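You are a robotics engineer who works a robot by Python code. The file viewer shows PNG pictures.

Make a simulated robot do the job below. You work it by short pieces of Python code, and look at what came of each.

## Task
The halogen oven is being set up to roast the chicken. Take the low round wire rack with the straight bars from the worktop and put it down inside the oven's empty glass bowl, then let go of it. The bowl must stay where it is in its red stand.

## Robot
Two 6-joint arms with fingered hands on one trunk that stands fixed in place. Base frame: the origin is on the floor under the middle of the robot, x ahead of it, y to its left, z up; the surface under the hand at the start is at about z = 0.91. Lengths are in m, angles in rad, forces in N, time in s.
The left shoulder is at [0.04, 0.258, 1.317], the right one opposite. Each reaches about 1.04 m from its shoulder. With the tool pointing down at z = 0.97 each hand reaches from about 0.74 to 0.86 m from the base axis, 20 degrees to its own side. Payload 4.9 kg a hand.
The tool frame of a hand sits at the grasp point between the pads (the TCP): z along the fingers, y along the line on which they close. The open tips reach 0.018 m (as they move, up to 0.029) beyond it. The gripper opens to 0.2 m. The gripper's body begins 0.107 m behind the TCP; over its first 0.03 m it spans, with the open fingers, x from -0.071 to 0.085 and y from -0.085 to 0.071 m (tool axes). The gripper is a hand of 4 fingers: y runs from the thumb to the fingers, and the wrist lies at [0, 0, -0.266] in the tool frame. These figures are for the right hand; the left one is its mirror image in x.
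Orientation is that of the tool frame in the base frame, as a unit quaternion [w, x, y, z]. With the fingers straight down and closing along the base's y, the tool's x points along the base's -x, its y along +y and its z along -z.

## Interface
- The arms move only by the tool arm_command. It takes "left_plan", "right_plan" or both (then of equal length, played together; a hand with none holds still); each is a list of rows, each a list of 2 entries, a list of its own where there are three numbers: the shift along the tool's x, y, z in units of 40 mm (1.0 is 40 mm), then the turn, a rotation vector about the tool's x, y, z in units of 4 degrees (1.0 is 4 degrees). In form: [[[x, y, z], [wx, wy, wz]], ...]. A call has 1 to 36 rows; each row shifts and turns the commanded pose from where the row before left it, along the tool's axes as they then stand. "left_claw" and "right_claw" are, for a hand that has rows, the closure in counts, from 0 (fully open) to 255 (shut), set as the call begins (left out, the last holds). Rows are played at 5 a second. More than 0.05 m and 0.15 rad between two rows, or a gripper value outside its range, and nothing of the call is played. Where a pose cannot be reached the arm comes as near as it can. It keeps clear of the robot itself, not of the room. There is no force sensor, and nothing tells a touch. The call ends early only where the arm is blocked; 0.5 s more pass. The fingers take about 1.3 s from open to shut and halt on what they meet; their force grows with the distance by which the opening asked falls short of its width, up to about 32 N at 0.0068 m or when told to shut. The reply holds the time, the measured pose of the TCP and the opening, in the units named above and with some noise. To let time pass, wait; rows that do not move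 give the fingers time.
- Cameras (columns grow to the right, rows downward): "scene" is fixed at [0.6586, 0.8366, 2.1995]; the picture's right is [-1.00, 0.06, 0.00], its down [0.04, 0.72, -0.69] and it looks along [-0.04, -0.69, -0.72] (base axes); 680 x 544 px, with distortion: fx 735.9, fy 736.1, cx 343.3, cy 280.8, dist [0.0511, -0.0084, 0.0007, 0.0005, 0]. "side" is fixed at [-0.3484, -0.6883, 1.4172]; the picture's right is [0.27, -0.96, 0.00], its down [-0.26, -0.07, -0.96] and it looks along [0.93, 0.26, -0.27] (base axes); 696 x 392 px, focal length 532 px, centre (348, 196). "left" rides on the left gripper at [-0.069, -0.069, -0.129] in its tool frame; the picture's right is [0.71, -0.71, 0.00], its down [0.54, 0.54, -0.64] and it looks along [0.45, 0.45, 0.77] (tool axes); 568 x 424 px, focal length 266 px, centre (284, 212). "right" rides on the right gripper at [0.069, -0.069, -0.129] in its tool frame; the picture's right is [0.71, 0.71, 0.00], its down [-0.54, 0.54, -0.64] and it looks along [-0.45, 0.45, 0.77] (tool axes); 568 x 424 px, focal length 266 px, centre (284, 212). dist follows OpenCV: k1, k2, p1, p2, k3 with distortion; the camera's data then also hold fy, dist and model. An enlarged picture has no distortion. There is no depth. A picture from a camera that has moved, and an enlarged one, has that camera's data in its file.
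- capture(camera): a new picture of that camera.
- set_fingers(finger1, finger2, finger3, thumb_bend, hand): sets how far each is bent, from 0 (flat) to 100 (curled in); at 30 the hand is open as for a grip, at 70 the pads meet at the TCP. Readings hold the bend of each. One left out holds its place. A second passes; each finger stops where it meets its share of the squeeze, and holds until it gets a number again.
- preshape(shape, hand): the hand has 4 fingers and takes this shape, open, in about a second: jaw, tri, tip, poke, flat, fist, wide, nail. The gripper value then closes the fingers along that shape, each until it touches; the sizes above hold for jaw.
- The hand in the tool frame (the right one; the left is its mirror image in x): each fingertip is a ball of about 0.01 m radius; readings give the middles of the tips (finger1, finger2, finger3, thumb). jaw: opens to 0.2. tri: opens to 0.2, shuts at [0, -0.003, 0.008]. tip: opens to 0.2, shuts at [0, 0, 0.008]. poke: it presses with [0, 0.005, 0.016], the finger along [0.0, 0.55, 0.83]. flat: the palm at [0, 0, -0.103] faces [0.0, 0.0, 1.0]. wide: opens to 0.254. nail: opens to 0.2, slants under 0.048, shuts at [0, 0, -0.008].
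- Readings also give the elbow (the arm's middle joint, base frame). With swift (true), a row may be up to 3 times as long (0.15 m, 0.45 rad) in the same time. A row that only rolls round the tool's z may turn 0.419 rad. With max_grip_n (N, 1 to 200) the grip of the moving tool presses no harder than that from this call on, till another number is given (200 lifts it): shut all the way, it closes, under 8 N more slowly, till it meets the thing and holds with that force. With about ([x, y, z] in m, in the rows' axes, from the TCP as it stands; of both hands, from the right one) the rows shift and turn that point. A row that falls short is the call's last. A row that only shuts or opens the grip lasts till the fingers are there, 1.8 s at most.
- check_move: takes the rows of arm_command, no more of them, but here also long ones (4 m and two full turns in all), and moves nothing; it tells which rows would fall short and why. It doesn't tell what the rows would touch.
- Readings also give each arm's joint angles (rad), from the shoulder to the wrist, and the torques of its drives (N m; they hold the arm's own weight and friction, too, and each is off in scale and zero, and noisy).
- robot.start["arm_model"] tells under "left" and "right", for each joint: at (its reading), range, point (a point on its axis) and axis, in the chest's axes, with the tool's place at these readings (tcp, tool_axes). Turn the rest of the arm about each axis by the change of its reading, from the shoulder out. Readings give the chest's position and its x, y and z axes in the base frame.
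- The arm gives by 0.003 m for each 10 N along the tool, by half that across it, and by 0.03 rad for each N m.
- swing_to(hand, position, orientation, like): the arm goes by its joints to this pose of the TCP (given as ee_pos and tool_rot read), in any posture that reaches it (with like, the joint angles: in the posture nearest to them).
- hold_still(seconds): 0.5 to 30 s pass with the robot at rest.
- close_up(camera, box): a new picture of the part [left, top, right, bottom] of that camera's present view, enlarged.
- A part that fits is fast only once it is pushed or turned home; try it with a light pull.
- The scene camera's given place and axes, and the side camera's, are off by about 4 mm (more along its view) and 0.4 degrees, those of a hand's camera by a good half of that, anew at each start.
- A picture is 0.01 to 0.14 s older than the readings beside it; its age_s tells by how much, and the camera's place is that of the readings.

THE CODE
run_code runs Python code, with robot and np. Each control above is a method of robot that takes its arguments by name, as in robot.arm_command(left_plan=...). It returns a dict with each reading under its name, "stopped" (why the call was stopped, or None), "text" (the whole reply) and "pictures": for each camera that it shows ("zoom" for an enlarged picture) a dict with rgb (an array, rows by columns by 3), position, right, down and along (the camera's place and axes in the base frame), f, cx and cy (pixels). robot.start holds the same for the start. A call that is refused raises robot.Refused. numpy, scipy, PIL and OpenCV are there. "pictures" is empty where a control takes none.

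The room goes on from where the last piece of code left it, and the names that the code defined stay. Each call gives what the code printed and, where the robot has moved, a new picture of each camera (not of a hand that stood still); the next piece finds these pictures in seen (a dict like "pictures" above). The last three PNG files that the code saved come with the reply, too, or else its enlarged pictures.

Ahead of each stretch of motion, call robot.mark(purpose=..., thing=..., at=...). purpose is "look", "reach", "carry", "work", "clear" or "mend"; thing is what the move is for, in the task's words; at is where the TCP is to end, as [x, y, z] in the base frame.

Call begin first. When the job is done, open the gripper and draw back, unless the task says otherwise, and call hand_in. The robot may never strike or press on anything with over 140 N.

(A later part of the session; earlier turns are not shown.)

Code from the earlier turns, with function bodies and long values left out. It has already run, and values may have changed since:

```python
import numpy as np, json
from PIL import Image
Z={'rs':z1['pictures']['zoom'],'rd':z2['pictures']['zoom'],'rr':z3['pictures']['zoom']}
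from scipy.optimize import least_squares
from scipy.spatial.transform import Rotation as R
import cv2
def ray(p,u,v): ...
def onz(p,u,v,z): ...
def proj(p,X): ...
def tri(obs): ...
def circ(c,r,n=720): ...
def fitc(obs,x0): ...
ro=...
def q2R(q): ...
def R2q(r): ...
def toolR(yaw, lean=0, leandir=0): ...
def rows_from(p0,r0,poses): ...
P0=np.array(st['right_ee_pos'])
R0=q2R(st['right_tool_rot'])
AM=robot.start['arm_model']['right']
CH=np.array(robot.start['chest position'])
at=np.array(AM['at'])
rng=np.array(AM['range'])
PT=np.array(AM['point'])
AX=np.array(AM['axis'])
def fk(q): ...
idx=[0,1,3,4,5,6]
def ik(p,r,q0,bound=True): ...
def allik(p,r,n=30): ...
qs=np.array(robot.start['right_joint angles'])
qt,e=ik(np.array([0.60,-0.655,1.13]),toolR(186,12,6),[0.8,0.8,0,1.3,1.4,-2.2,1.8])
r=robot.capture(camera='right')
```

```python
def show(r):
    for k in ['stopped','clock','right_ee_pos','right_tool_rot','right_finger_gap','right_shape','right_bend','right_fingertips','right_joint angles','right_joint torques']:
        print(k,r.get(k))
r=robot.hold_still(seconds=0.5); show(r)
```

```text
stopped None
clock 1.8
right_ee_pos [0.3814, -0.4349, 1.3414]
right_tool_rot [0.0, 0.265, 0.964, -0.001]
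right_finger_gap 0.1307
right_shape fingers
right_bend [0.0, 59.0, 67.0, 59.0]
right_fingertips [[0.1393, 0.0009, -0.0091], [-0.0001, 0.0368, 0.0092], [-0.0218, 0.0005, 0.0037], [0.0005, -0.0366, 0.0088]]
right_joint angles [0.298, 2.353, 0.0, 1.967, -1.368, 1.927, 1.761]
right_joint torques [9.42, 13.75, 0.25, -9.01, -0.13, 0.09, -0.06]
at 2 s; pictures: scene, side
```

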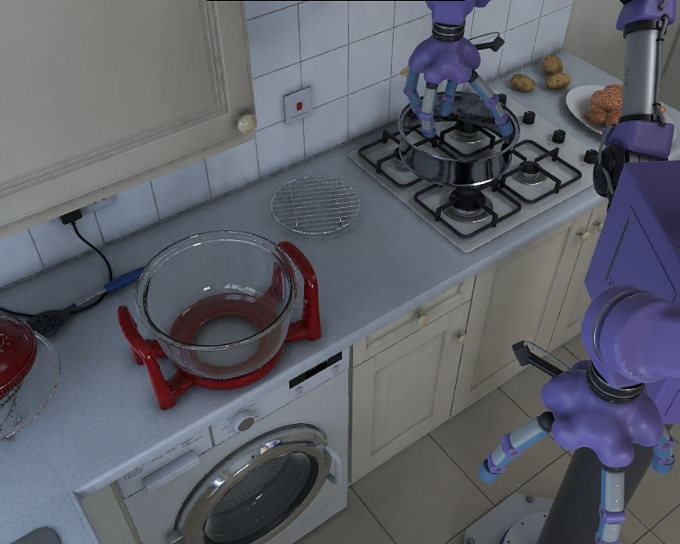

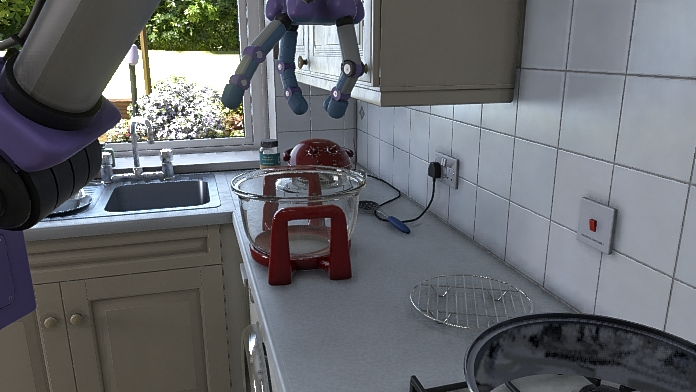

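```python
for z in (0.947,1.05,1.15):
  for lean in (0,3,6,9,12,15):
    q,e=ik(np.array([0.646,-0.659,z]),toolR(186,lean,6),[0.9,0.64,0,0.8,2.73,2.24,-2.9],bound=False)
    q2,e2=ik(np.array([0.646,-0.659,z]),toolR(186,lean,6),[0.9,0.64,0,0.8,1.2,-2.24,1.8],bound=False)
    print(z,lean,q.round(2),round(e,4),q2.round(2),round(e2,4))
c=robot.close_up(camera='side',box=[210,0,400,135])
```

```text
0.947 0 [ 0.9   0.64  0.    0.8   2.73  2.24 -2.92] 0.0 [ 0.9   0.64  0.    0.8   1.19 -2.24  1.83] 0.0
0.947 3 [ 0.84  0.67  0.    0.89  2.83  2.21 -2.87] 0.0 [ 0.84  0.67  0.    0.89  1.25 -2.21  1.84] 0.0
0.947 6 [ 0.78  0.7   0.    0.96  2.93  2.16 -2.81] 0.0 [ 0.78  0.7   0.    0.96  1.3  -2.16  1.84] 0.0
0.947 9 [ 0.72  0.73  0.    1.02  3.04  2.11 -2.75] 0.0 [ 0.72  0.73  0.    1.02  1.34 -2.11  1.83] 0.0
0.947 12 [ 0.66  0.76  0.    1.08  3.15  2.04 -2.69] 0.0 [ 0.66  0.76  0.    1.08  1.38 -2.04  1.82] 0.0
0.947 15 [ 0.6   0.8   0.    1.13  3.27  1.96 -2.62] 0.0 [ 0.6   0.8   0.    1.13  1.41 -1.96  1.8 ] 0.0
1.05 0 [ 1.03  0.66  0.    0.86  2.45  2.58 -3.16] 0.0 [ 1.03  0.66  0.    0.86  1.39 -2.58  2.07] 0.0
1.05 3 [ 0.97  0.69  0.    0.94  2.56  2.53 -3.1 ] 0.0 [ 0.97  0.69  0.    0.94  1.44 -2.53  2.07] 0.0
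1.05 6 [ 0.91  0.72  0.    1.01  2.69  2.48 -3.02] 0.0 [ 0.91  0.72  0.    1.01  1.48 -2.48  2.06] 0.0
1.05 9 [ 0.86  0.76  0.    1.07  2.82  2.41 -2.93] 0.0 [ 0.86  0.76  0.    1.07  1.51 -2.41  2.04] 0.0
1.05 12 [ 0.8   0.79  0.    1.13  2.96  2.33 -2.85] 0.0 [ 0.8   0.79  0.    1.13  1.54 -2.33  2.02] 0.0
1.05 15 [ 0.74  0.83  0.    1.19  3.1   2.24 -2.75] 0.0 [ 0.74  0.83  0.    1.19  1.56 -2.24  1.99] 0.0
1.15 0 [ 1.22  0.64  0.    0.81  1.69  3.26 -3.85] 0.0 [ 1.22  0.64  0.    0.81  1.69 -3.03  2.43] 0.0
1.15 3 [ 1.17  0.67  0.    0.89  2.07  2.96 -3.52] 0.0 [ 1.17  0.67  0.    0.89  1.71 -2.96  2.4 ] 0.0
1.15 6 [ 1.12  0.7   0.    0.97  2.25  2.87 -3.4 ] 0.0 [ 1.12  0.7   0.    0.97  1.71 -2.87  2.35] 0.0
1.15 9 [ 1.06  0.74  0.    1.03  2.42  2.77 -3.27] 0.0 [ 1.06  0.74  0.    1.03  1.71 -2.77  2.3 ] 0.0
1.15 12 [ 1.01  0.77  0.    1.1   2.6   2.67 -3.15] 0.0 [ 1.01  0.77  0.    1.1   1.71 -2.67  2.25] 0.0
1.15 15 [ 0.96  0.81  0.    1.15  2.77  2.57 -3.02] 0.0 [ 0.96  0.81  0.    1.15  1.71 -2.57  2.2 ] 0.0
at 2 s; pictures: 028_zoom.png
```

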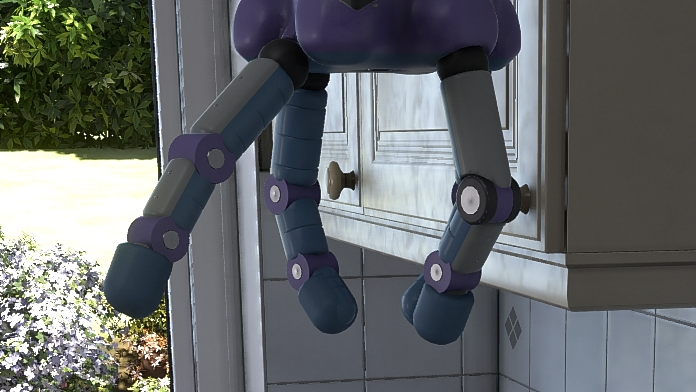

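```python
LEAN=12.5
Rg=toolR(186.04,LEAN,6.04)
RC=np.array([0.646,-0.659,0.9325])
ball=np.array([0,0,0.009])
def tcp_for(pinch,r): return np.array(pinch)-r.apply(ball)
pa=tcp_for(RC+[-0.02,0,0.15],Rg)
qt,e=ik(pa,Rg,[0.8,0.8,0,1.3,1.4,-2.2,1.8]); print(pa,qt.round(2),e)
robot.mark(purpose='reach',thing='the low round wire rack',at=[float(v) for v in pa])
r=robot.set_fingers(finger1=52,finger3=71,hand='right'); show(r)
try:
    r=robot.swing_to(hand='right',position=[float(v) for v in pa],orientation=[float(v) for v in R2q(Rg)],like=[float(v) for v in qt]); show(r); print(r['text'][-400:])
except robot.Refused as ex:
    print('refused',ex)
```

```text
[ 0.62406286 -0.65920497  1.09128666] [ 0.79  0.86  0.    1.23  1.72 -2.46  2.15] 2.5792393053670857e-12
stopped None
clock 3.1
right_ee_pos [0.3814, -0.435, 1.3414]
right_tool_rot [0.0, 0.265, 0.964, -0.001]
right_finger_gap 0.0778
right_shape fingers
right_bend [39.0, 59.0, 72.0, 59.0]
right_fingertips [[0.0846, 0.0006, 0.0128], [-0.0003, 0.0374, 0.0078], [-0.0062, 0.0004, 0.006], [0.0005, -0.0366, 0.0088]]
right_joint angles [0.298, 2.353, 0.0, 1.969, -1.368, 1.927, 1.761]
right_joint torques [8.71, 14.01, 0.13, -9.24, -0.13, 0.13, -0.02]
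stopped None
clock 13.4
right_ee_pos [0.6232, -0.6601, 1.0914]
right_tool_rot [-0.004, 0.993, 0.052, 0.109]
right_finger_gap 0.0511
right_shape fingers
right_bend [52.0, 59.0, 71.0, 59.0]
right_fingertips [[0.0547, -0.0003, 0.0084], [-0.0003, 0.0374, 0.0078], [-0.0081, 0.0003, 0.0063], [0.0005, -0.0366, 0.0088]]
right_joint angles [-0.651, 2.276, 0.0, 1.237, 2.817, -1.117, 1.445]
right_joint torques [24.03, 16.75, -0.7, -9.45, 0.06, 0.51, -0.01]
: [[0.0547, -0.0003, 0.0084], [-0.0003, 0.0374, 0.0078], [-0.0081, 0.0003, 0.0063], [0.0005, -0.0366, 0.0088]]
right_joint angles: [-0.651, 2.276, 0.0, 1.237, 2.817, -1.117, 1.445]
right_joint torques: [24.03, 16.75, -0.7, -9.45, 0.06, 0.51, -0.01]
right_elbow: [0.2135, -0.5405, 1.4847]
chest position: [-0.0012, 0.0004, 1.3172]
chest axes: [[1.0, 0.0, 0.0001], [0.0, 1.0, 0.0], [-0.0001, 0.0, 1.0]]
at 13 s; pictures: scene, right, side
```

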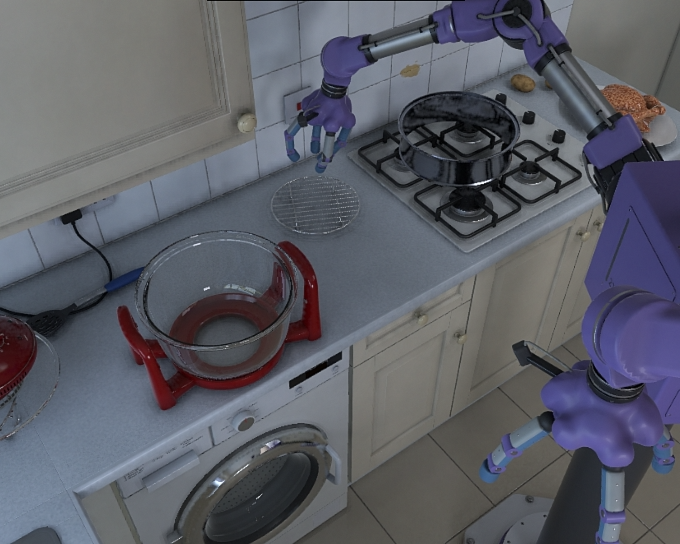

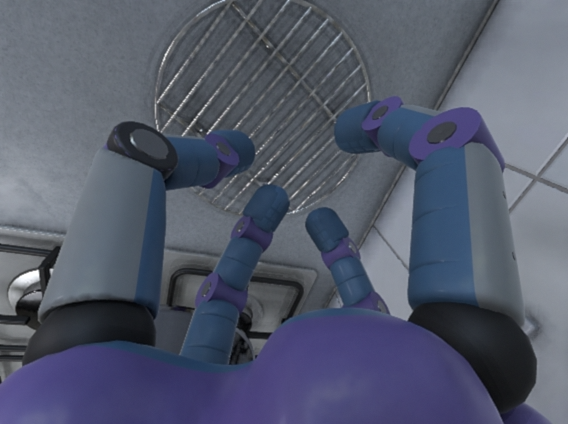

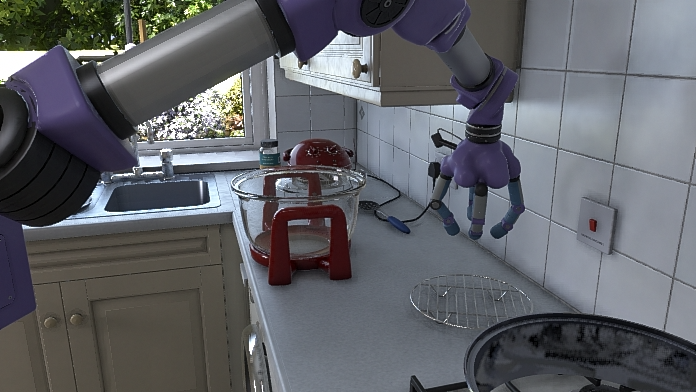

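```python
last=r
qs=np.array(r['right_joint angles'])
print(fk(qs)[0])
tt=np.array([0.843,0.538,0]); nn=np.array([-0.538,0.843,0])
for tgt in [pa, pa+[0,0,-0.04]]:
    qt,e=ik(tgt,Rg,[0.8,0.8,0,1.3,1.4,-2.2,1.8]); print(qt.round(2))
    for s in np.linspace(0,1,11):
        p,rr,pts=fk(qs+(qt-qs)*s); print(round(s,1),p.round(3),rr.apply([0,0,1]).round(2),pts[3].round(2),pts[5].round(2),'wall',round(p@nn+1.1015,3),'t',round(p@tt,3))
h1=robot.close_up(camera='right',box=[130,0,410,220])['pictures']['zoom']; Z['h1']=h1
print({a:(b if a!='rgb' else b.shape) for a,b in h1.items()})
def rack_model(c,a,s=0.01819,Rr=0.1165):
    eb=np.array([np.cos(a),np.sin(a),0]); en=np.array([-np.sin(a),np.cos(a),0]); L=[]
    for k in np.arange(12)-5.5:
        h=np.sqrt(Rr**2-(k*s)**2); L.append(np.array([c+en*k*s+eb*t for t in np.linspace(-h,h,20)]))
    L.append(circ(c+[0,0,-0.0015],Rr,90)); return L
def overlay(p,L,name,sc=2,col=(255,0,0)):
    im=cv2.resize(p['rgb'],None,fx=sc,fy=sc,interpolation=cv2.INTER_CUBIC).copy()
    for l in L:
        for u,v in proj(p,l): cv2.circle(im,(int(round((u)*sc)),int(round((v)*sc))),1,col,-1)
    Image.fromarray(im).save(name)
overlay(h1,rack_model(RC,np.radians(6.04)),'o1.png')
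```

```text
[ 0.62256404 -0.65936767  1.09216907]
[ 0.79  0.86  0.    1.23  1.72 -2.46  2.15]
0.0 [ 0.623 -0.659  1.092] [ 0.22  0.02 -0.98] [ 0.21 -0.54  1.49] [ 0.57 -0.66  1.35] wall 0.211 t 0.17
0.1 [ 0.583 -0.701  1.114] [ 0.22  0.03 -0.98] [ 0.16 -0.57  1.48] [ 0.53 -0.71  1.37] wall 0.197 t 0.114
0.2 [ 0.545 -0.733  1.121] [ 0.21  0.05 -0.98] [ 0.12 -0.6   1.45] [ 0.49 -0.75  1.38] wall 0.19 t 0.065
0.3 [ 0.515 -0.754  1.116] [ 0.21  0.07 -0.98] [ 0.09 -0.62  1.41] [ 0.46 -0.77  1.38] wall 0.189 t 0.028
0.4 [ 0.495 -0.765  1.102] [ 0.2   0.09 -0.98] [ 0.08 -0.63  1.37] [ 0.44 -0.79  1.36] wall 0.19 t 0.006
0.5 [ 0.488 -0.766  1.084] [ 0.2   0.1  -0.97] [ 0.07 -0.63  1.32] [ 0.44 -0.79  1.34] wall 0.193 t -0.001
0.6 [ 0.494 -0.758  1.066] [ 0.19  0.11 -0.98] [ 0.08 -0.63  1.27] [ 0.44 -0.79  1.33] wall 0.196 t 0.008
0.7 [ 0.513 -0.743  1.054] [ 0.19  0.11 -0.98] [ 0.11 -0.62  1.23] [ 0.46 -0.77  1.31] wall 0.199 t 0.033
0.8 [ 0.544 -0.72   1.052] [ 0.19  0.1  -0.98] [ 0.14 -0.6   1.2 ] [ 0.49 -0.75  1.31] wall 0.202 t 0.071
0.9 [ 0.582 -0.692  1.064] [ 0.2   0.07 -0.98] [ 0.19 -0.57  1.18] [ 0.53 -0.71  1.32] wall 0.205 t 0.118
1.0 [ 0.624 -0.659  1.091] [ 0.22  0.02 -0.98] [ 0.23 -0.54  1.17] [ 0.57 -0.67  1.35] wall 0.21 t 0.171
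[ 0.71  0.86  0.    1.23  1.64 -2.32  2.06]
0.0 [ 0.623 -0.659  1.092] [ 0.22  0.02 -0.98] [ 0.21 -0.54  1.49] [ 0.57 -0.66  1.35] wall 0.211 t 0.17
0.1 [ 0.584 -0.703  1.111] [ 0.22  0.03 -0.98] [ 0.17 -0.57  1.47] [ 0.53 -0.71  1.37] wall 0.195 t 0.114
0.2 [ 0.547 -0.736  1.114] [ 0.22  0.04 -0.98] [ 0.13 -0.6   1.45] [ 0.49 -0.75  1.37] wall 0.187 t 0.065
0.3 [ 0.517 -0.758  1.106] [ 0.21  0.05 -0.98] [ 0.1  -0.62  1.41] [ 0.46 -0.77  1.37] wall 0.184 t 0.028
0.4 [ 0.498 -0.77   1.09 ] [ 0.21  0.07 -0.98] [ 0.08 -0.63  1.37] [ 0.44 -0.79  1.35] wall 0.185 t 0.005
0.5 [ 0.49  -0.772  1.069] [ 0.2   0.08 -0.98] [ 0.07 -0.63  1.32] [ 0.44 -0.79  1.33] wall 0.187 t -0.002
0.6 [ 0.496 -0.764  1.048] [ 0.2   0.09 -0.98] [ 0.08 -0.63  1.27] [ 0.44 -0.79  1.31] wall 0.19 t 0.007
0.7 [ 0.515 -0.748  1.032] [ 0.19  0.09 -0.98] [ 0.1  -0.62  1.23] [ 0.46 -0.77  1.29] wall 0.194 t 0.031
0.8 [ 0.544 -0.724  1.025] [ 0.2   0.08 -0.98] [ 0.13 -0.6   1.19] [ 0.49 -0.75  1.28] wall 0.198 t 0.069
0.9 [ 0.582 -0.694  1.031] [ 0.2   0.06 -0.98] [ 0.17 -0.57  1.17] [ 0.53 -0.71  1.29] wall 0.203 t 0.117
1.0 [ 0.624 -0.659  1.051] [ 0.22  0.02 -0.98] [ 0.22 -0.54  1.15] [ 0.57 -0.67  1.31] wall 0.21 t 0.171
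{'position': array([ 0.6563, -0.5852,  1.233 ]), 'right': array([ 0.7594, -0.6323,  0.153 ]), 'down': array([-0.6085, -0.6071,  0.511 ]), 'along': array([-0.2302, -0.4811, -0.8459]), 'f': 511.9, 'cx': 311.0, 'cy': 408.6, 'age_s': 0.034, 'rgb': (424, 568, 3)}
at 13 s; pictures: o1.png
```

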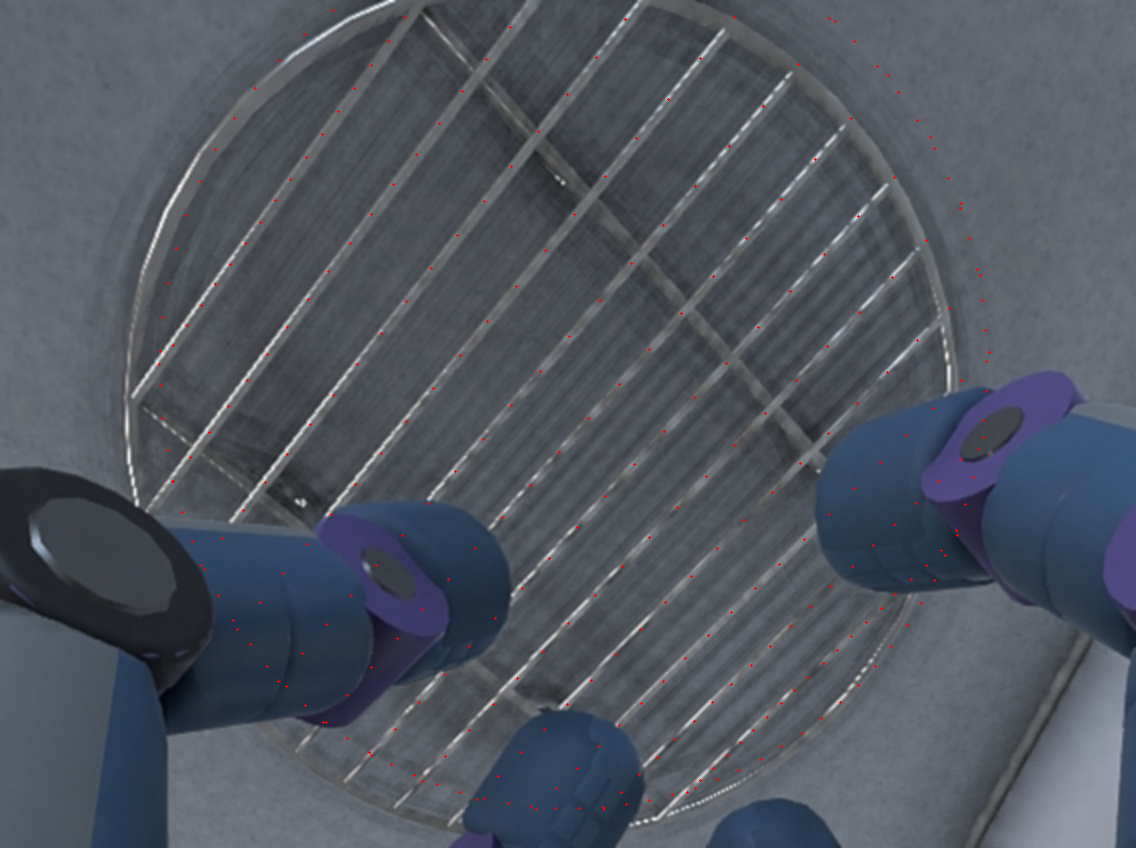

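```python
ring1=[(130,400),(135,330),(160,245),(205,160),(270,78),(340,25),(700,14),(770,55),(850,122),(895,185),(925,245),(943,315),(952,380),(900,615),(850,690),(760,770),(660,820),(400,808),(345,782),(297,752),(133,480)]
bars1={0:[(136,397),(262,218),(420,10)],1:[(152,508),(320,283),(530,2)],2:[(232,520),(420,283),(640,3)],3:[(330,510),(520,281),(725,32)],4:[(432,497),(620,274),(791,74)],5:[(495,523),(680,313),(846,125)],6:[(517,593),(735,352),(888,185)],7:[(400,803),(580,607),(918,250)],8:[(565,704),(720,543),(942,320)]}
def rack_res(x,p,ring,bars,sc=2,s=0.01819,Rr=0.1165):
    c=x[:3]; a=x[3]; en=np.array([-np.sin(a),np.cos(a),0]); out=[]
    for u,v in ring:
        P=onz(p,u/sc,v/sc,c[2]-0.0012); out.append(np.hypot(*(P-c)[:2])-Rr)
    for k,pts in bars.items():
        for u,v in pts:
            P=onz(p,u/sc,v/sc,c[2]); out.append((P-c)@en-(5.5-k)*s)
    return np.array(out)
s=least_squares(rack_res,[0.635,-0.659,0.9325,0.105],args=(h1,ring1,bars1)); print(s.x.round(4),np.degrees(s.x[3]),s.fun.round(4))
s2=least_squares(lambda x:np.r_[rack_res(x,h1,ring1,bars1,s=0.01819*x[4],Rr=0.1165*x[4]),rack_res(x,Z['rr'],ro[2][1],{},sc=1,Rr=0.1165*x[4])],[0.635,-0.659,0.9325,0.105,1]); print(s2.x.round(4),s2.fun.round(4))
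overlay(h1,rack_model(s.x[:3],s.x[3]),'o1.png')
# where do the fixed cameras see the fingertips?
tips=np.array(last['right_ee_pos'])+q2R(last['right_tool_rot']).apply(np.array(last['right_fingertips']))
a1=robot.close_up(camera='scene',box=[265,100,385,196])['pictures']['zoom']
a2=robot.close_up(camera='side',box=[420,180,540,248])['pictures']['zoom']
def balls(p,tips,name,sc=2):
    im=cv2.resize(p['rgb'],None,fx=sc,fy=sc,interpolation=cv2.INTER_CUBIC).copy()
    for t in tips:
        u,v=proj(p,t)[0]; rad=0.01*p['f']/((t-p['position'])@p['along'])
        cv2.circle(im,(int(u*sc),int(v*sc)),int(rad*sc),(255,0,0),1)
    Image.fromarray(im).save(name)
balls(a1,tips,'a1.png'); balls(a2,tips,'a2.png'); print(tips, proj(a1,tips)*2, proj(a2,tips)*2)
```

```text
[ 0.6328 -0.6602  0.9333  0.1009] 5.782748607274162 [-0.0001  0.0002 -0.0002 -0.0004  0.0005  0.0008 -0.0006 -0.0008  0.0003
  0.0005  0.0009  0.0002  0.0003 -0.0002 -0.     -0.      0.0011 -0.0002
 -0.0002  0.0004  0.0008 -0.0007 -0.0003 -0.0017 -0.0006 -0.0004 -0.0002
  0.0003 -0.0001 -0.0001  0.0005 -0.0001 -0.0003  0.0001  0.0004  0.0002
  0.0003  0.0003  0.0002 -0.      0.0003  0.0002 -0.0003  0.0008  0.0004
  0.0005  0.0008 -0.0005]
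[ 0.6338 -0.6578  0.9414  0.0997  0.9752] [-0.0003 -0.0001 -0.0006 -0.0009 -0.0001  0.0001 -0.0014 -0.0015 -0.0004
 -0.0002  0.0002 -0.0004 -0.0002 -0.0004 -0.0001  0.0001  0.0013  0.
  0.0001  0.0006  0.0006 -0.0012 -0.0007 -0.002  -0.0011 -0.0008 -0.0005
 -0.0002 -0.0005 -0.0004  0.0001 -0.0004 -0.0005 -0.0003  0.0001 -0.
  0.      0.0001  0.0001 -0.0003  0.0002  0.0001 -0.0006  0.0006  0.0003
  0.0003  0.0006 -0.0005  0.0033 -0.0021  0.0034  0.0027 -0.0018  0.0003
  0.0009  0.0033]
[[ 0.67808792 -0.65404214  1.0950549 ]
 [ 0.62848536 -0.69717709  1.08384723]
 [ 0.61672763 -0.66110589  1.08349515]
 [ 0.62177631 -0.62347825  1.08279356]] [[409.80831055 620.27047704]
 [630.47541021 536.94778755]
 [689.61434184 634.02126275]
 [673.52091455 742.05660364]] [[626.2450298  411.66873959]
 [877.91747162 590.68057646]
 [645.72467455 595.71139383]
 [412.0571705  568.65678895]]
at 13 s; pictures: o1.png, a1.png, a2.png
```

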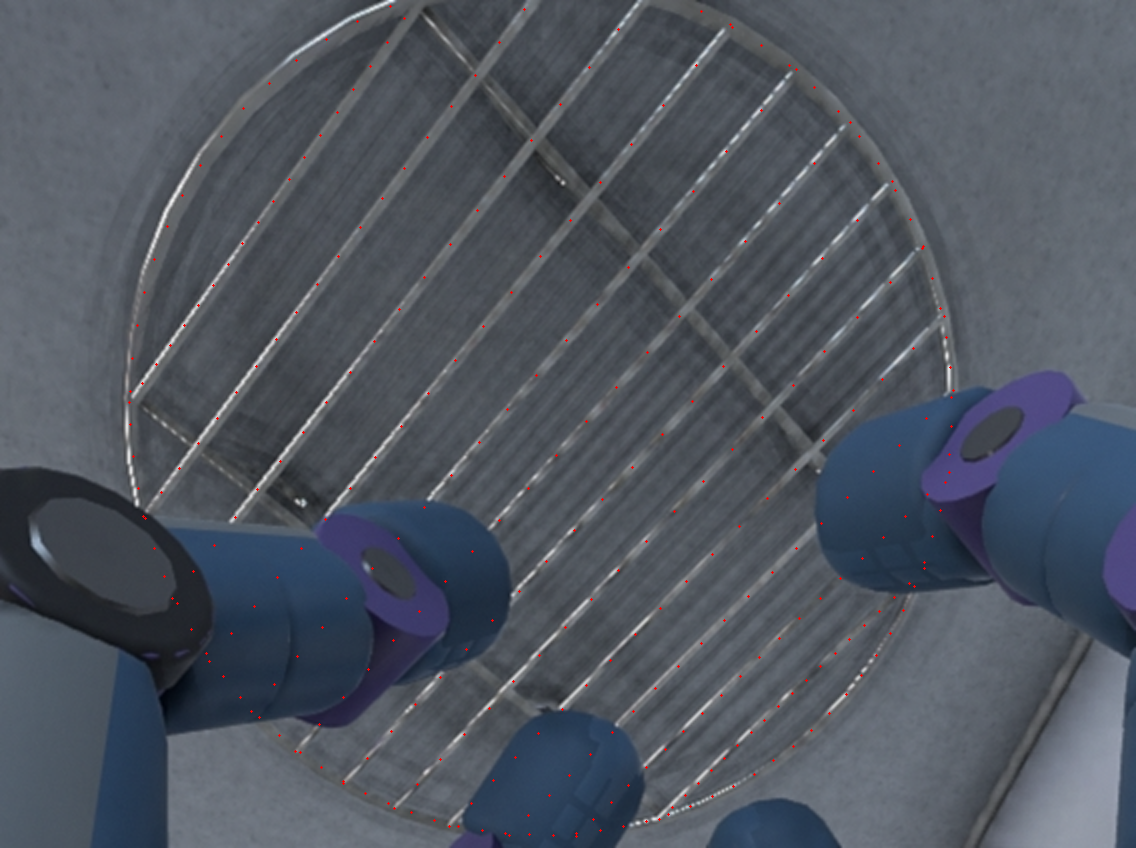

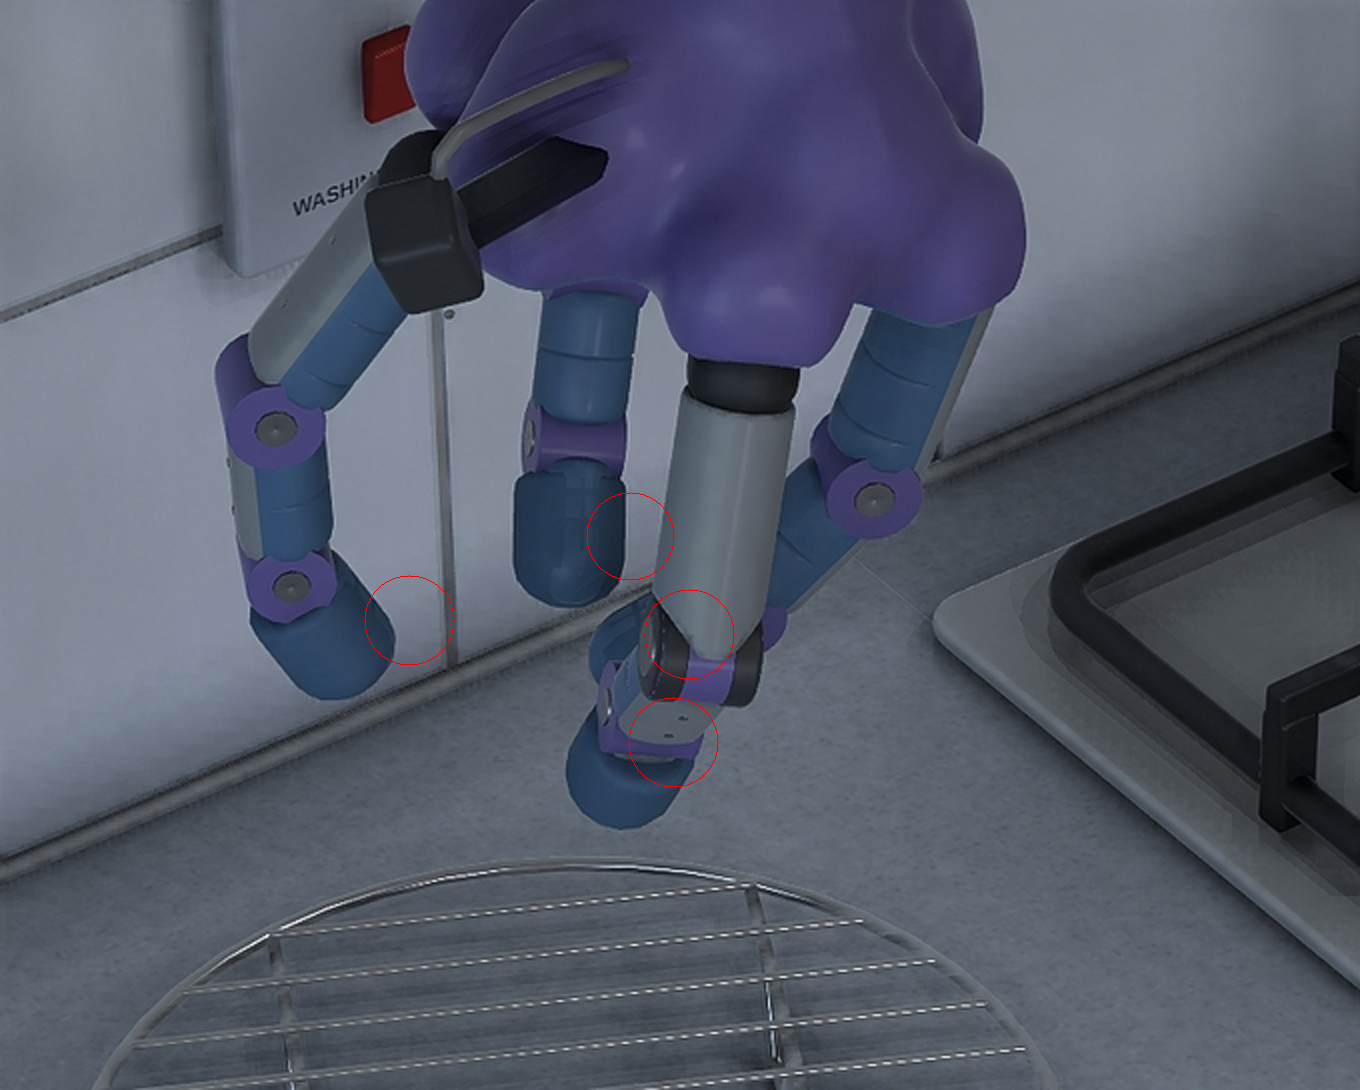

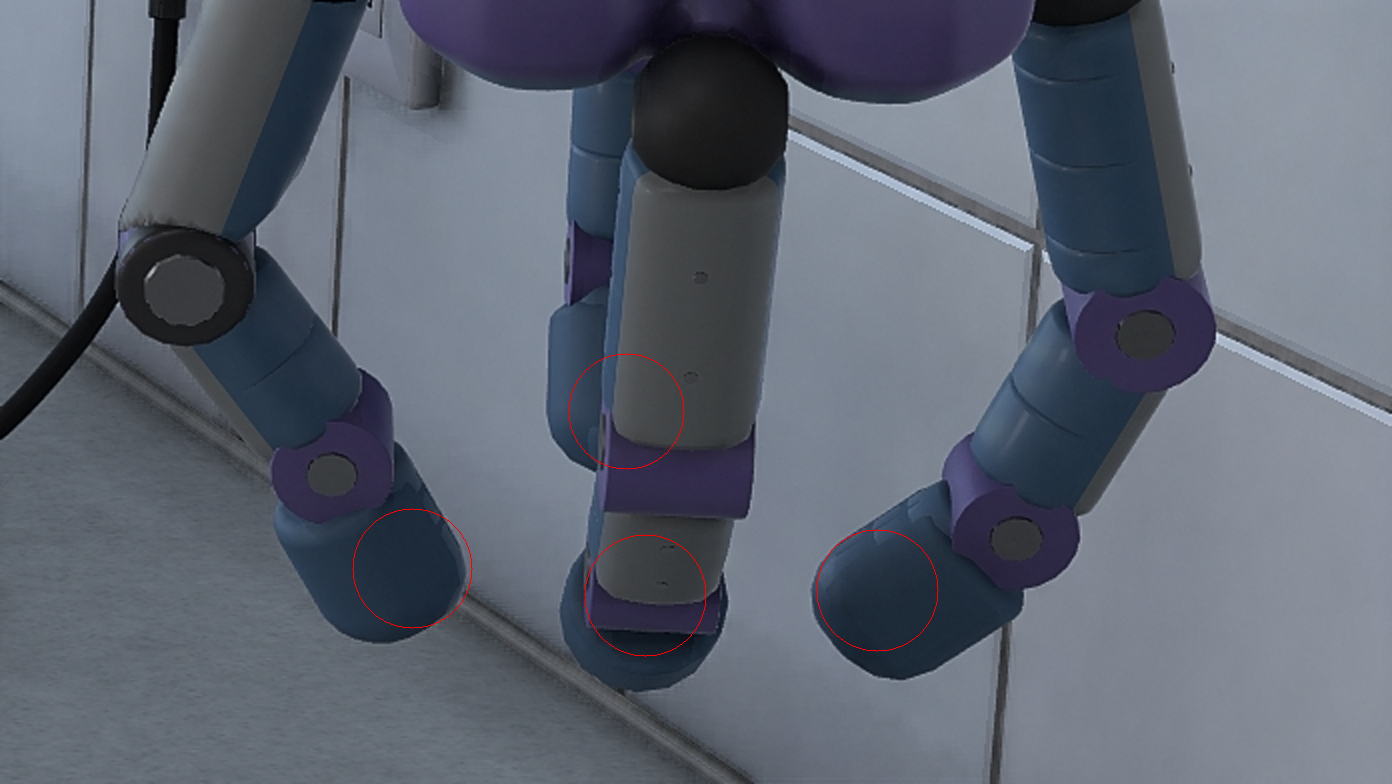

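```python
RC=s.x[:3].copy(); RA=s.x[3]
h2=robot.close_up(camera='right',box=[180,80,420,270])['pictures']['zoom']
balls(h2,tips,'a1.png')
tips0=P0+R0.apply(np.array(robot.start['right_fingertips']))
balls(Z['fd'],tips0,'a2.png')
a3=robot.close_up(camera='side',box=[480,205,530,245])['pictures']['zoom']
balls(a3,tips,'a3.png')
```

```text
at 13 s; pictures: a1.png, a2.png, a3.png
```

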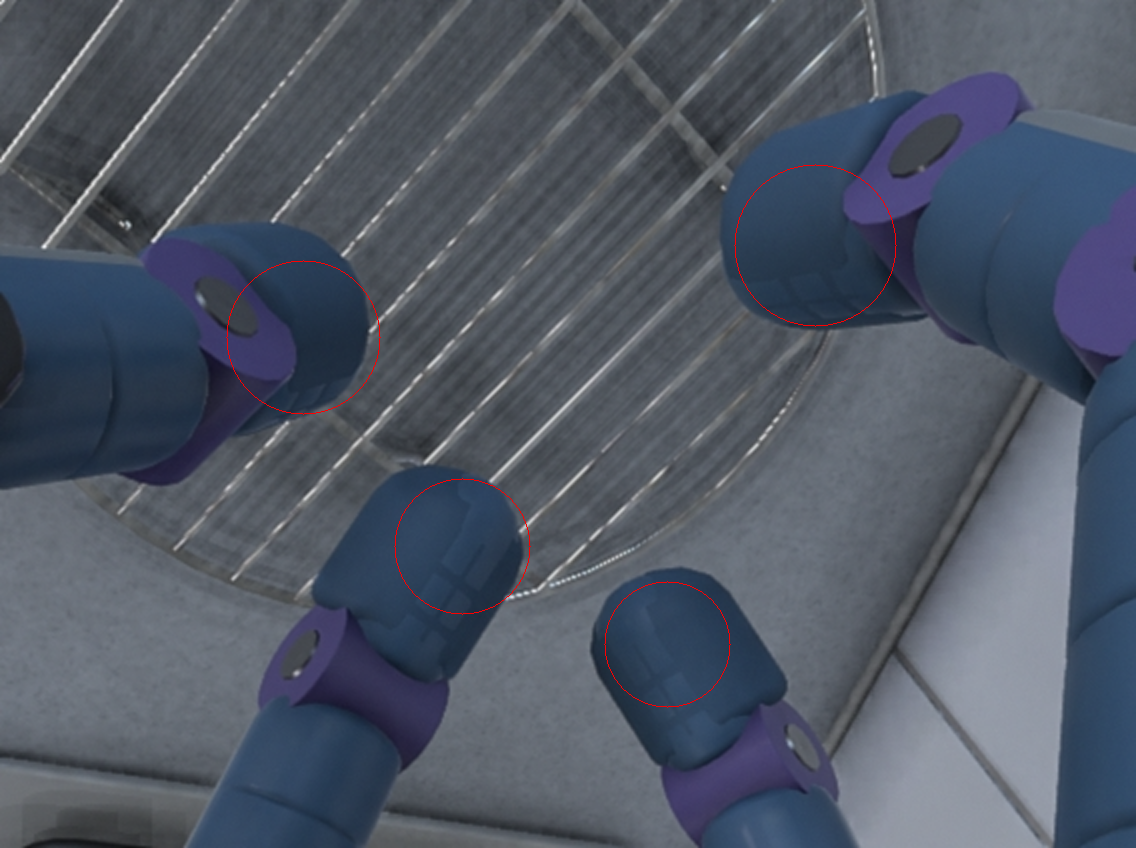

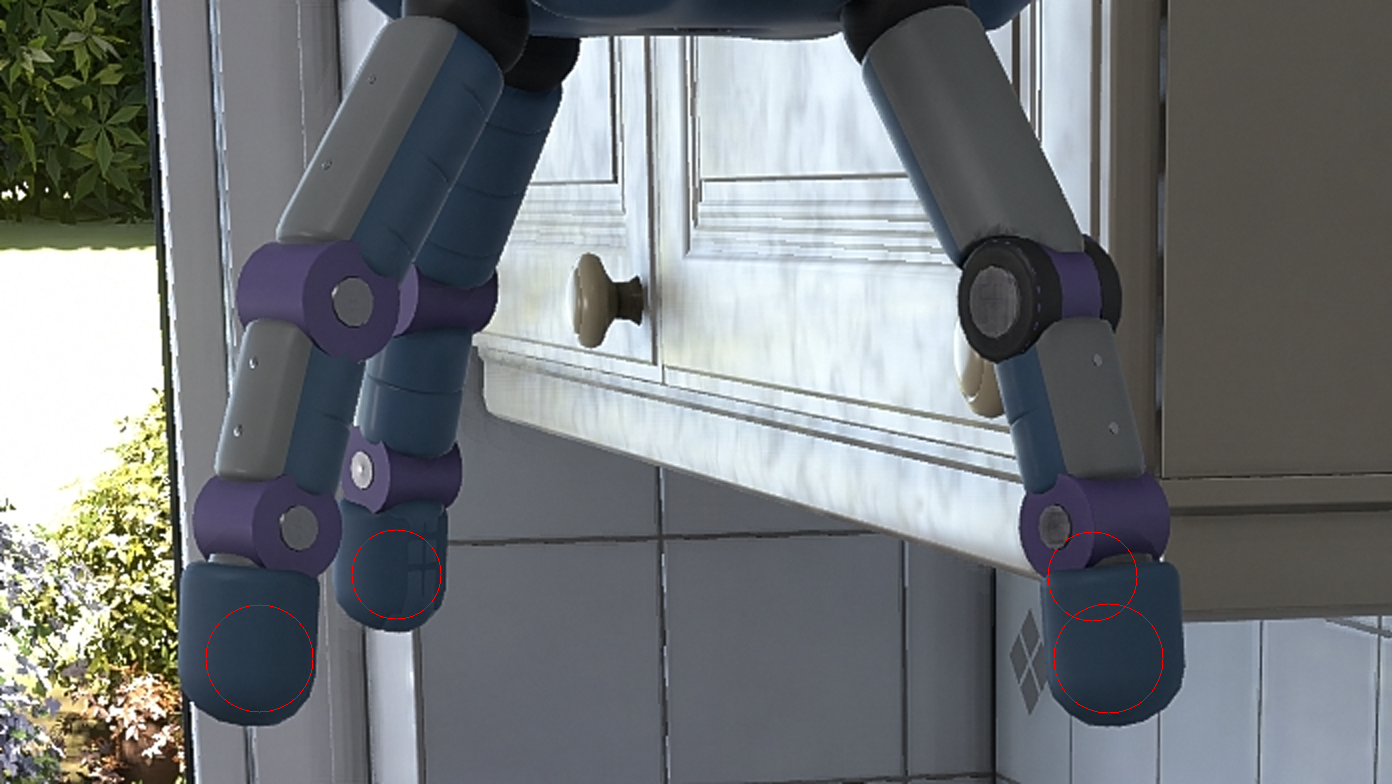

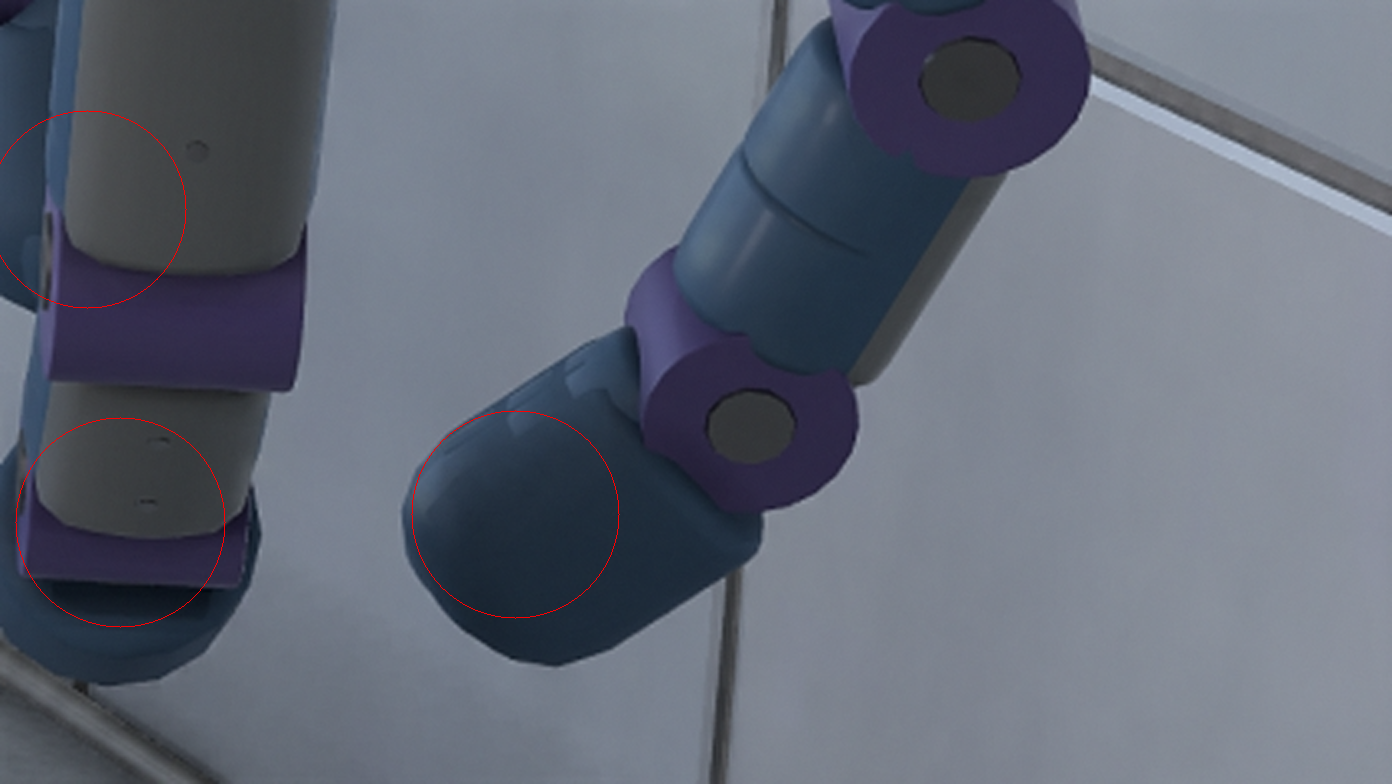

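```python
Rg=toolR(180+np.degrees(RA),LEAN,np.degrees(RA))
pa=tcp_for(RC+[-0.004,0,0.135],Rg)
qt,e=ik(pa,Rg,[0.8,0.8,0,1.3,1.4,-2.2,1.8]); print(pa,qt.round(2),e)
qs=np.array(last['right_joint angles'])
path=np.array([fk(qs+(qt-qs)*t)[0] for t in np.linspace(0,1,21)]); print(path[:,2].min(),np.linalg.norm(path-pa,axis=1).max())
robot.mark(purpose='reach',thing='the low round wire rack',at=[float(v) for v in pa])
try:
    r=robot.swing_to(hand='right',position=[float(v) for v in pa],orientation=[float(v) for v in R2q(Rg)],like=[float(v) for v in qt]); show(r); last=r
except robot.Refused as ex:
    print('refused',ex)
```

```text
[ 0.62681485 -0.66037072  1.07705243] [ 0.77  0.86  0.    1.22  1.67 -2.4   2.12] 5.3218576344580814e-14
1.0421094693714972 0.17724430231926674
stopped None
clock 18.5
right_ee_pos [0.6278, -0.6594, 1.0773]
right_tool_rot [-0.007, 0.993, 0.049, 0.109]
right_finger_gap 0.0511
right_shape fingers
right_bend [52.0, 59.0, 71.0, 59.0]
right_fingertips [[0.0547, -0.0003, 0.0084], [-0.0003, 0.0374, 0.0078], [-0.0081, 0.0003, 0.0063], [0.0005, -0.0366, 0.0088]]
right_joint angles [-0.693, 2.285, 0.0, 1.222, 2.841, -1.089, 1.419]
right_joint torques [24.24, 16.41, -0.22, -9.44, 0.15, 0.29, -0.02]
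at 19 s; pictures: scene, right, side
```

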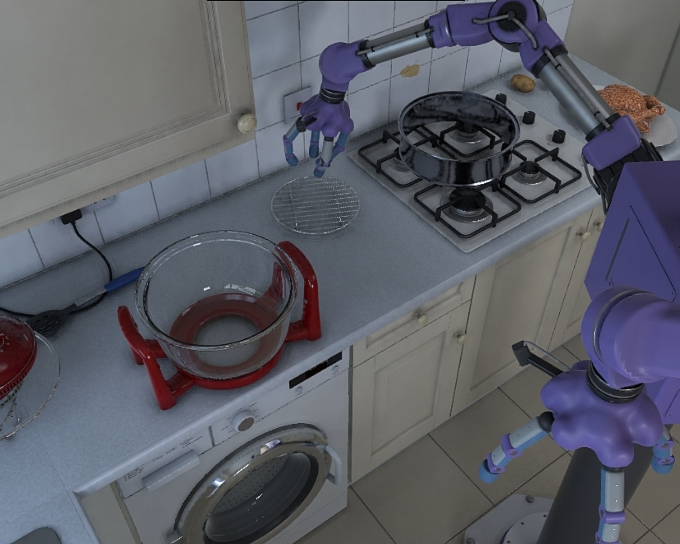

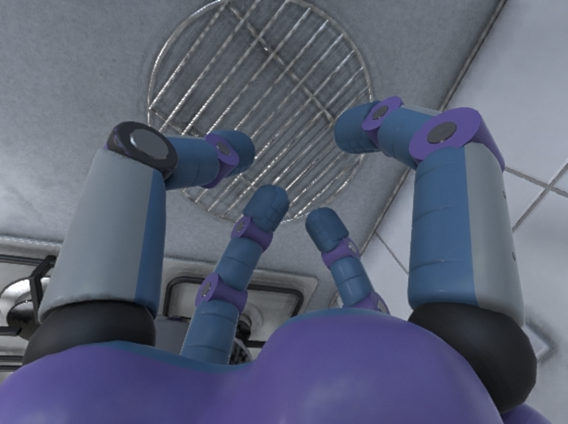

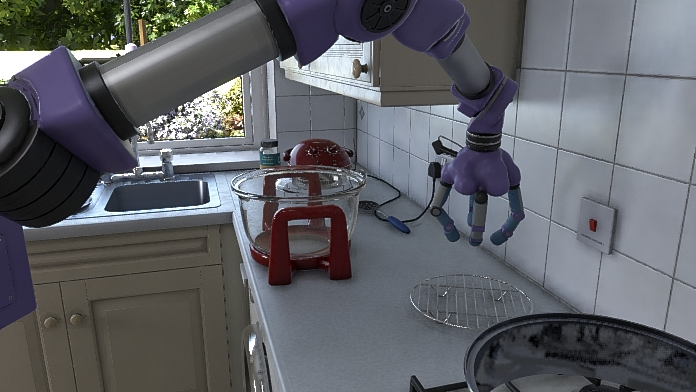

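```python
P0=np.array(last['right_ee_pos']); R0=q2R(last['right_tool_rot'])
Rb=toolR(182,13,2)
def chk(poses):
    r=robot.check_move(right_plan=rows_from(P0,R0,poses)); return r['text'].split('\n')[0]
for p in [[0.842,-0.219,0.99],[0.842,-0.219,1.15],[0.70,-0.35,1.15],[0.62,-0.45,1.15],[0.62,-0.45,1.08],[0.62,-0.45,1.0]]:
    q,e=ik(np.array(p),Rb,[0.8,0.3,0,1.3,1.4,-2.2,1.8]); print(p,q.round(2),round(e,4),chk([(p,Rb)]))
qs=np.array(last['right_joint angles'])
for n in (9,20,30):
    poses=[fk(qs+(qt-qs)*t)[:2] for t in np.linspace(0,1,n+1)[1:]]+[([0.62,-0.45,1.08],Rb),([0.842,-0.219,1.15],Rb)]
    print(n,chk(poses))
print(chk([(tcp_for(RC+[0,0,0.007],Rg),Rg)]))
```

```text
[0.842, -0.219, 0.99] [ 1.12 -0.05  0.    0.69  0.6  -1.94  2.21] 0.0 right hand would fall short: row 1 (row 1: joint 4 at its end (1 is at the shoulder); short by 0.435 m and 0.052 rad; another posture of the arm reaches the last pose)
[0.842, -0.219, 1.15] [ 1.35 -0.05  0.    0.67  0.79 -2.24  2.38] 0.0 right hand would fall short: row 1 (row 1: joint 4 at its end (1 is at the shoulder); short by 0.433 m and 0.07 rad; another posture of the arm reaches the last pose)
[0.7, -0.35, 1.15] [ 0.9   0.24  0.    1.47  1.56 -2.86  2.82] 0.0421 right hand would fall short: row 1 (row 1: joint 2, 4 at its end (1 is at the shoulder); short by 0.164 m and 0.052 rad; no clear posture reaches the last pose from here; it does with the tool turned by [0.192, -0.175, 0.035] rad about the base axes)
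[0.62, -0.45, 1.15] [ 0.68  0.7   0.    1.76  2.11 -2.86  3.  ] 0.0343 every row is in reach
[0.62, -0.45, 1.08] [ 0.62  0.61  0.    1.72  1.96 -2.86  2.94] 0.0071 every row is in reach
[0.62, -0.45, 1.0] [ 0.49  0.58  0.    1.7   1.61 -2.53  2.62] 0.0 every row is in reach
9 right hand would fall short: row 4, 11 (row 4: the arm can't take that pose from this posture; short by 0.004 m and 0.0 rad; another posture of the arm reaches the last pose)
20 right hand would fall short: row 10, 22 (row 10: the arm can't take that pose from this posture; short by 0.008 m and 0.0 rad; another posture of the arm reaches the last pose)
30 right hand would fall short: row 32 (row 32: joint 2 at its end (1 is at the shoulder); short by 0.324 m and 0.0 rad; another posture of the arm reaches the last pose)
right hand would fall short: row 1 (row 1: joint 4 at its end (1 is at the shoulder); short by 0.044 m and 0.0 rad; another posture of the arm reaches the last pose)
at 19 s; pictures: scene, side
```

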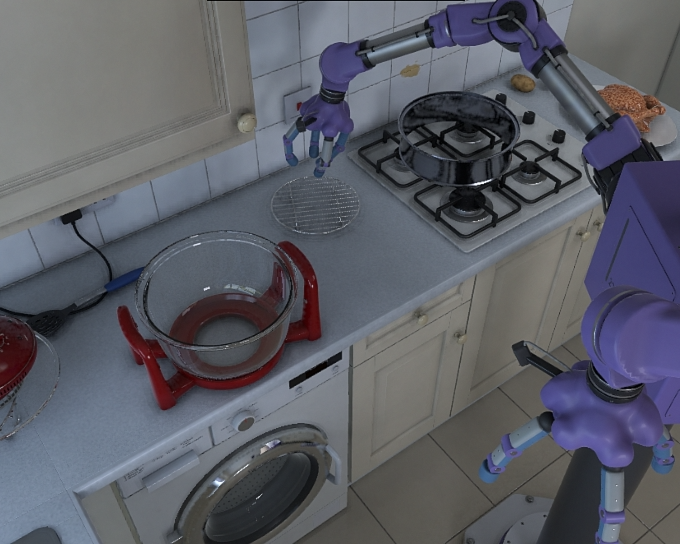

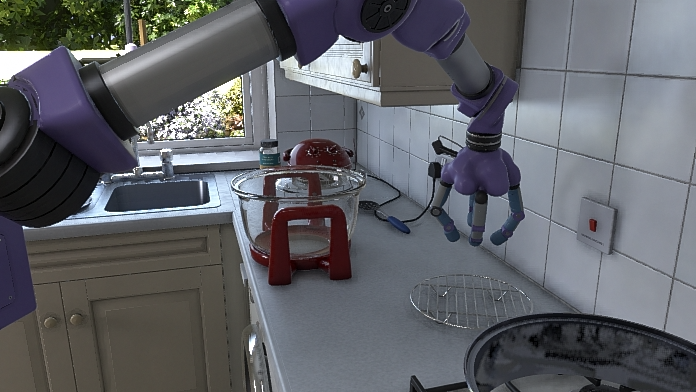

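```python
for x in (0.82,0.80,0.785,0.775,0.765,0.755):
    p=[x,-0.25,1.15]
    q,e=ik(np.array(p),Rb,[1.2,0.0,0,1.0,1.0,-2.2,2.3]); print(p,q.round(2),round(e,4),chk([(p,Rb)])[-130:])
SS=robot.capture(camera='scene')['pictures']['scene']
k1=robot.close_up(camera='scene',box=[190,60,400,228])['pictures']['zoom']
k2=robot.close_up(camera='side',box=[330,0,560,130])['pictures']['zoom']
Image.fromarray(k1['rgb']).save('k1.png'); Image.fromarray(k2['rgb']).save('k2.png')
```

```text
[0.82, -0.25, 1.15] [ 1.25 -0.01  0.    0.87  0.93 -2.42  2.47] 0.0 (row 1: joint 4 at its end (1 is at the shoulder); short by 0.39 m and 0.07 rad; another posture of the arm reaches the last pose)
[0.8, -0.25, 1.15] [ 1.18 -0.01  0.    1.    1.04 -2.57  2.58] 0.0 ow 1: joint 4 at its end (1 is at the shoulder); short by 0.372 m and 0.052 rad; another posture of the arm reaches the last pose)
[0.785, -0.25, 1.15] [ 1.14 -0.01  0.    1.1   1.13 -2.68  2.68] 0.0 ow 1: joint 4 at its end (1 is at the shoulder); short by 0.346 m and 0.052 rad; another posture of the arm reaches the last pose)
[0.775, -0.25, 1.15] [ 1.11 -0.01  0.    1.15  1.21 -2.77  2.75] 0.0 ow 1: joint 4 at its end (1 is at the shoulder); short by 0.343 m and 0.035 rad; another posture of the arm reaches the last pose)
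[0.765, -0.25, 1.15] [ 1.08 -0.01  0.    1.2   1.3  -2.86  2.84] 0.0004 ; no clear posture reaches the last pose from here; it does with the tool turned by [0.262, 0.017, 0.052] rad about the base axes)
[0.755, -0.25, 1.15] [ 1.06 -0.01  0.    1.24  1.3  -2.86  2.84] 0.0088 ; no clear posture reaches the last pose from here; it does with the tool turned by [0.262, 0.017, 0.052] rad about the base axes)
at 19 s; pictures: scene, side, k1.png, k2.png
```

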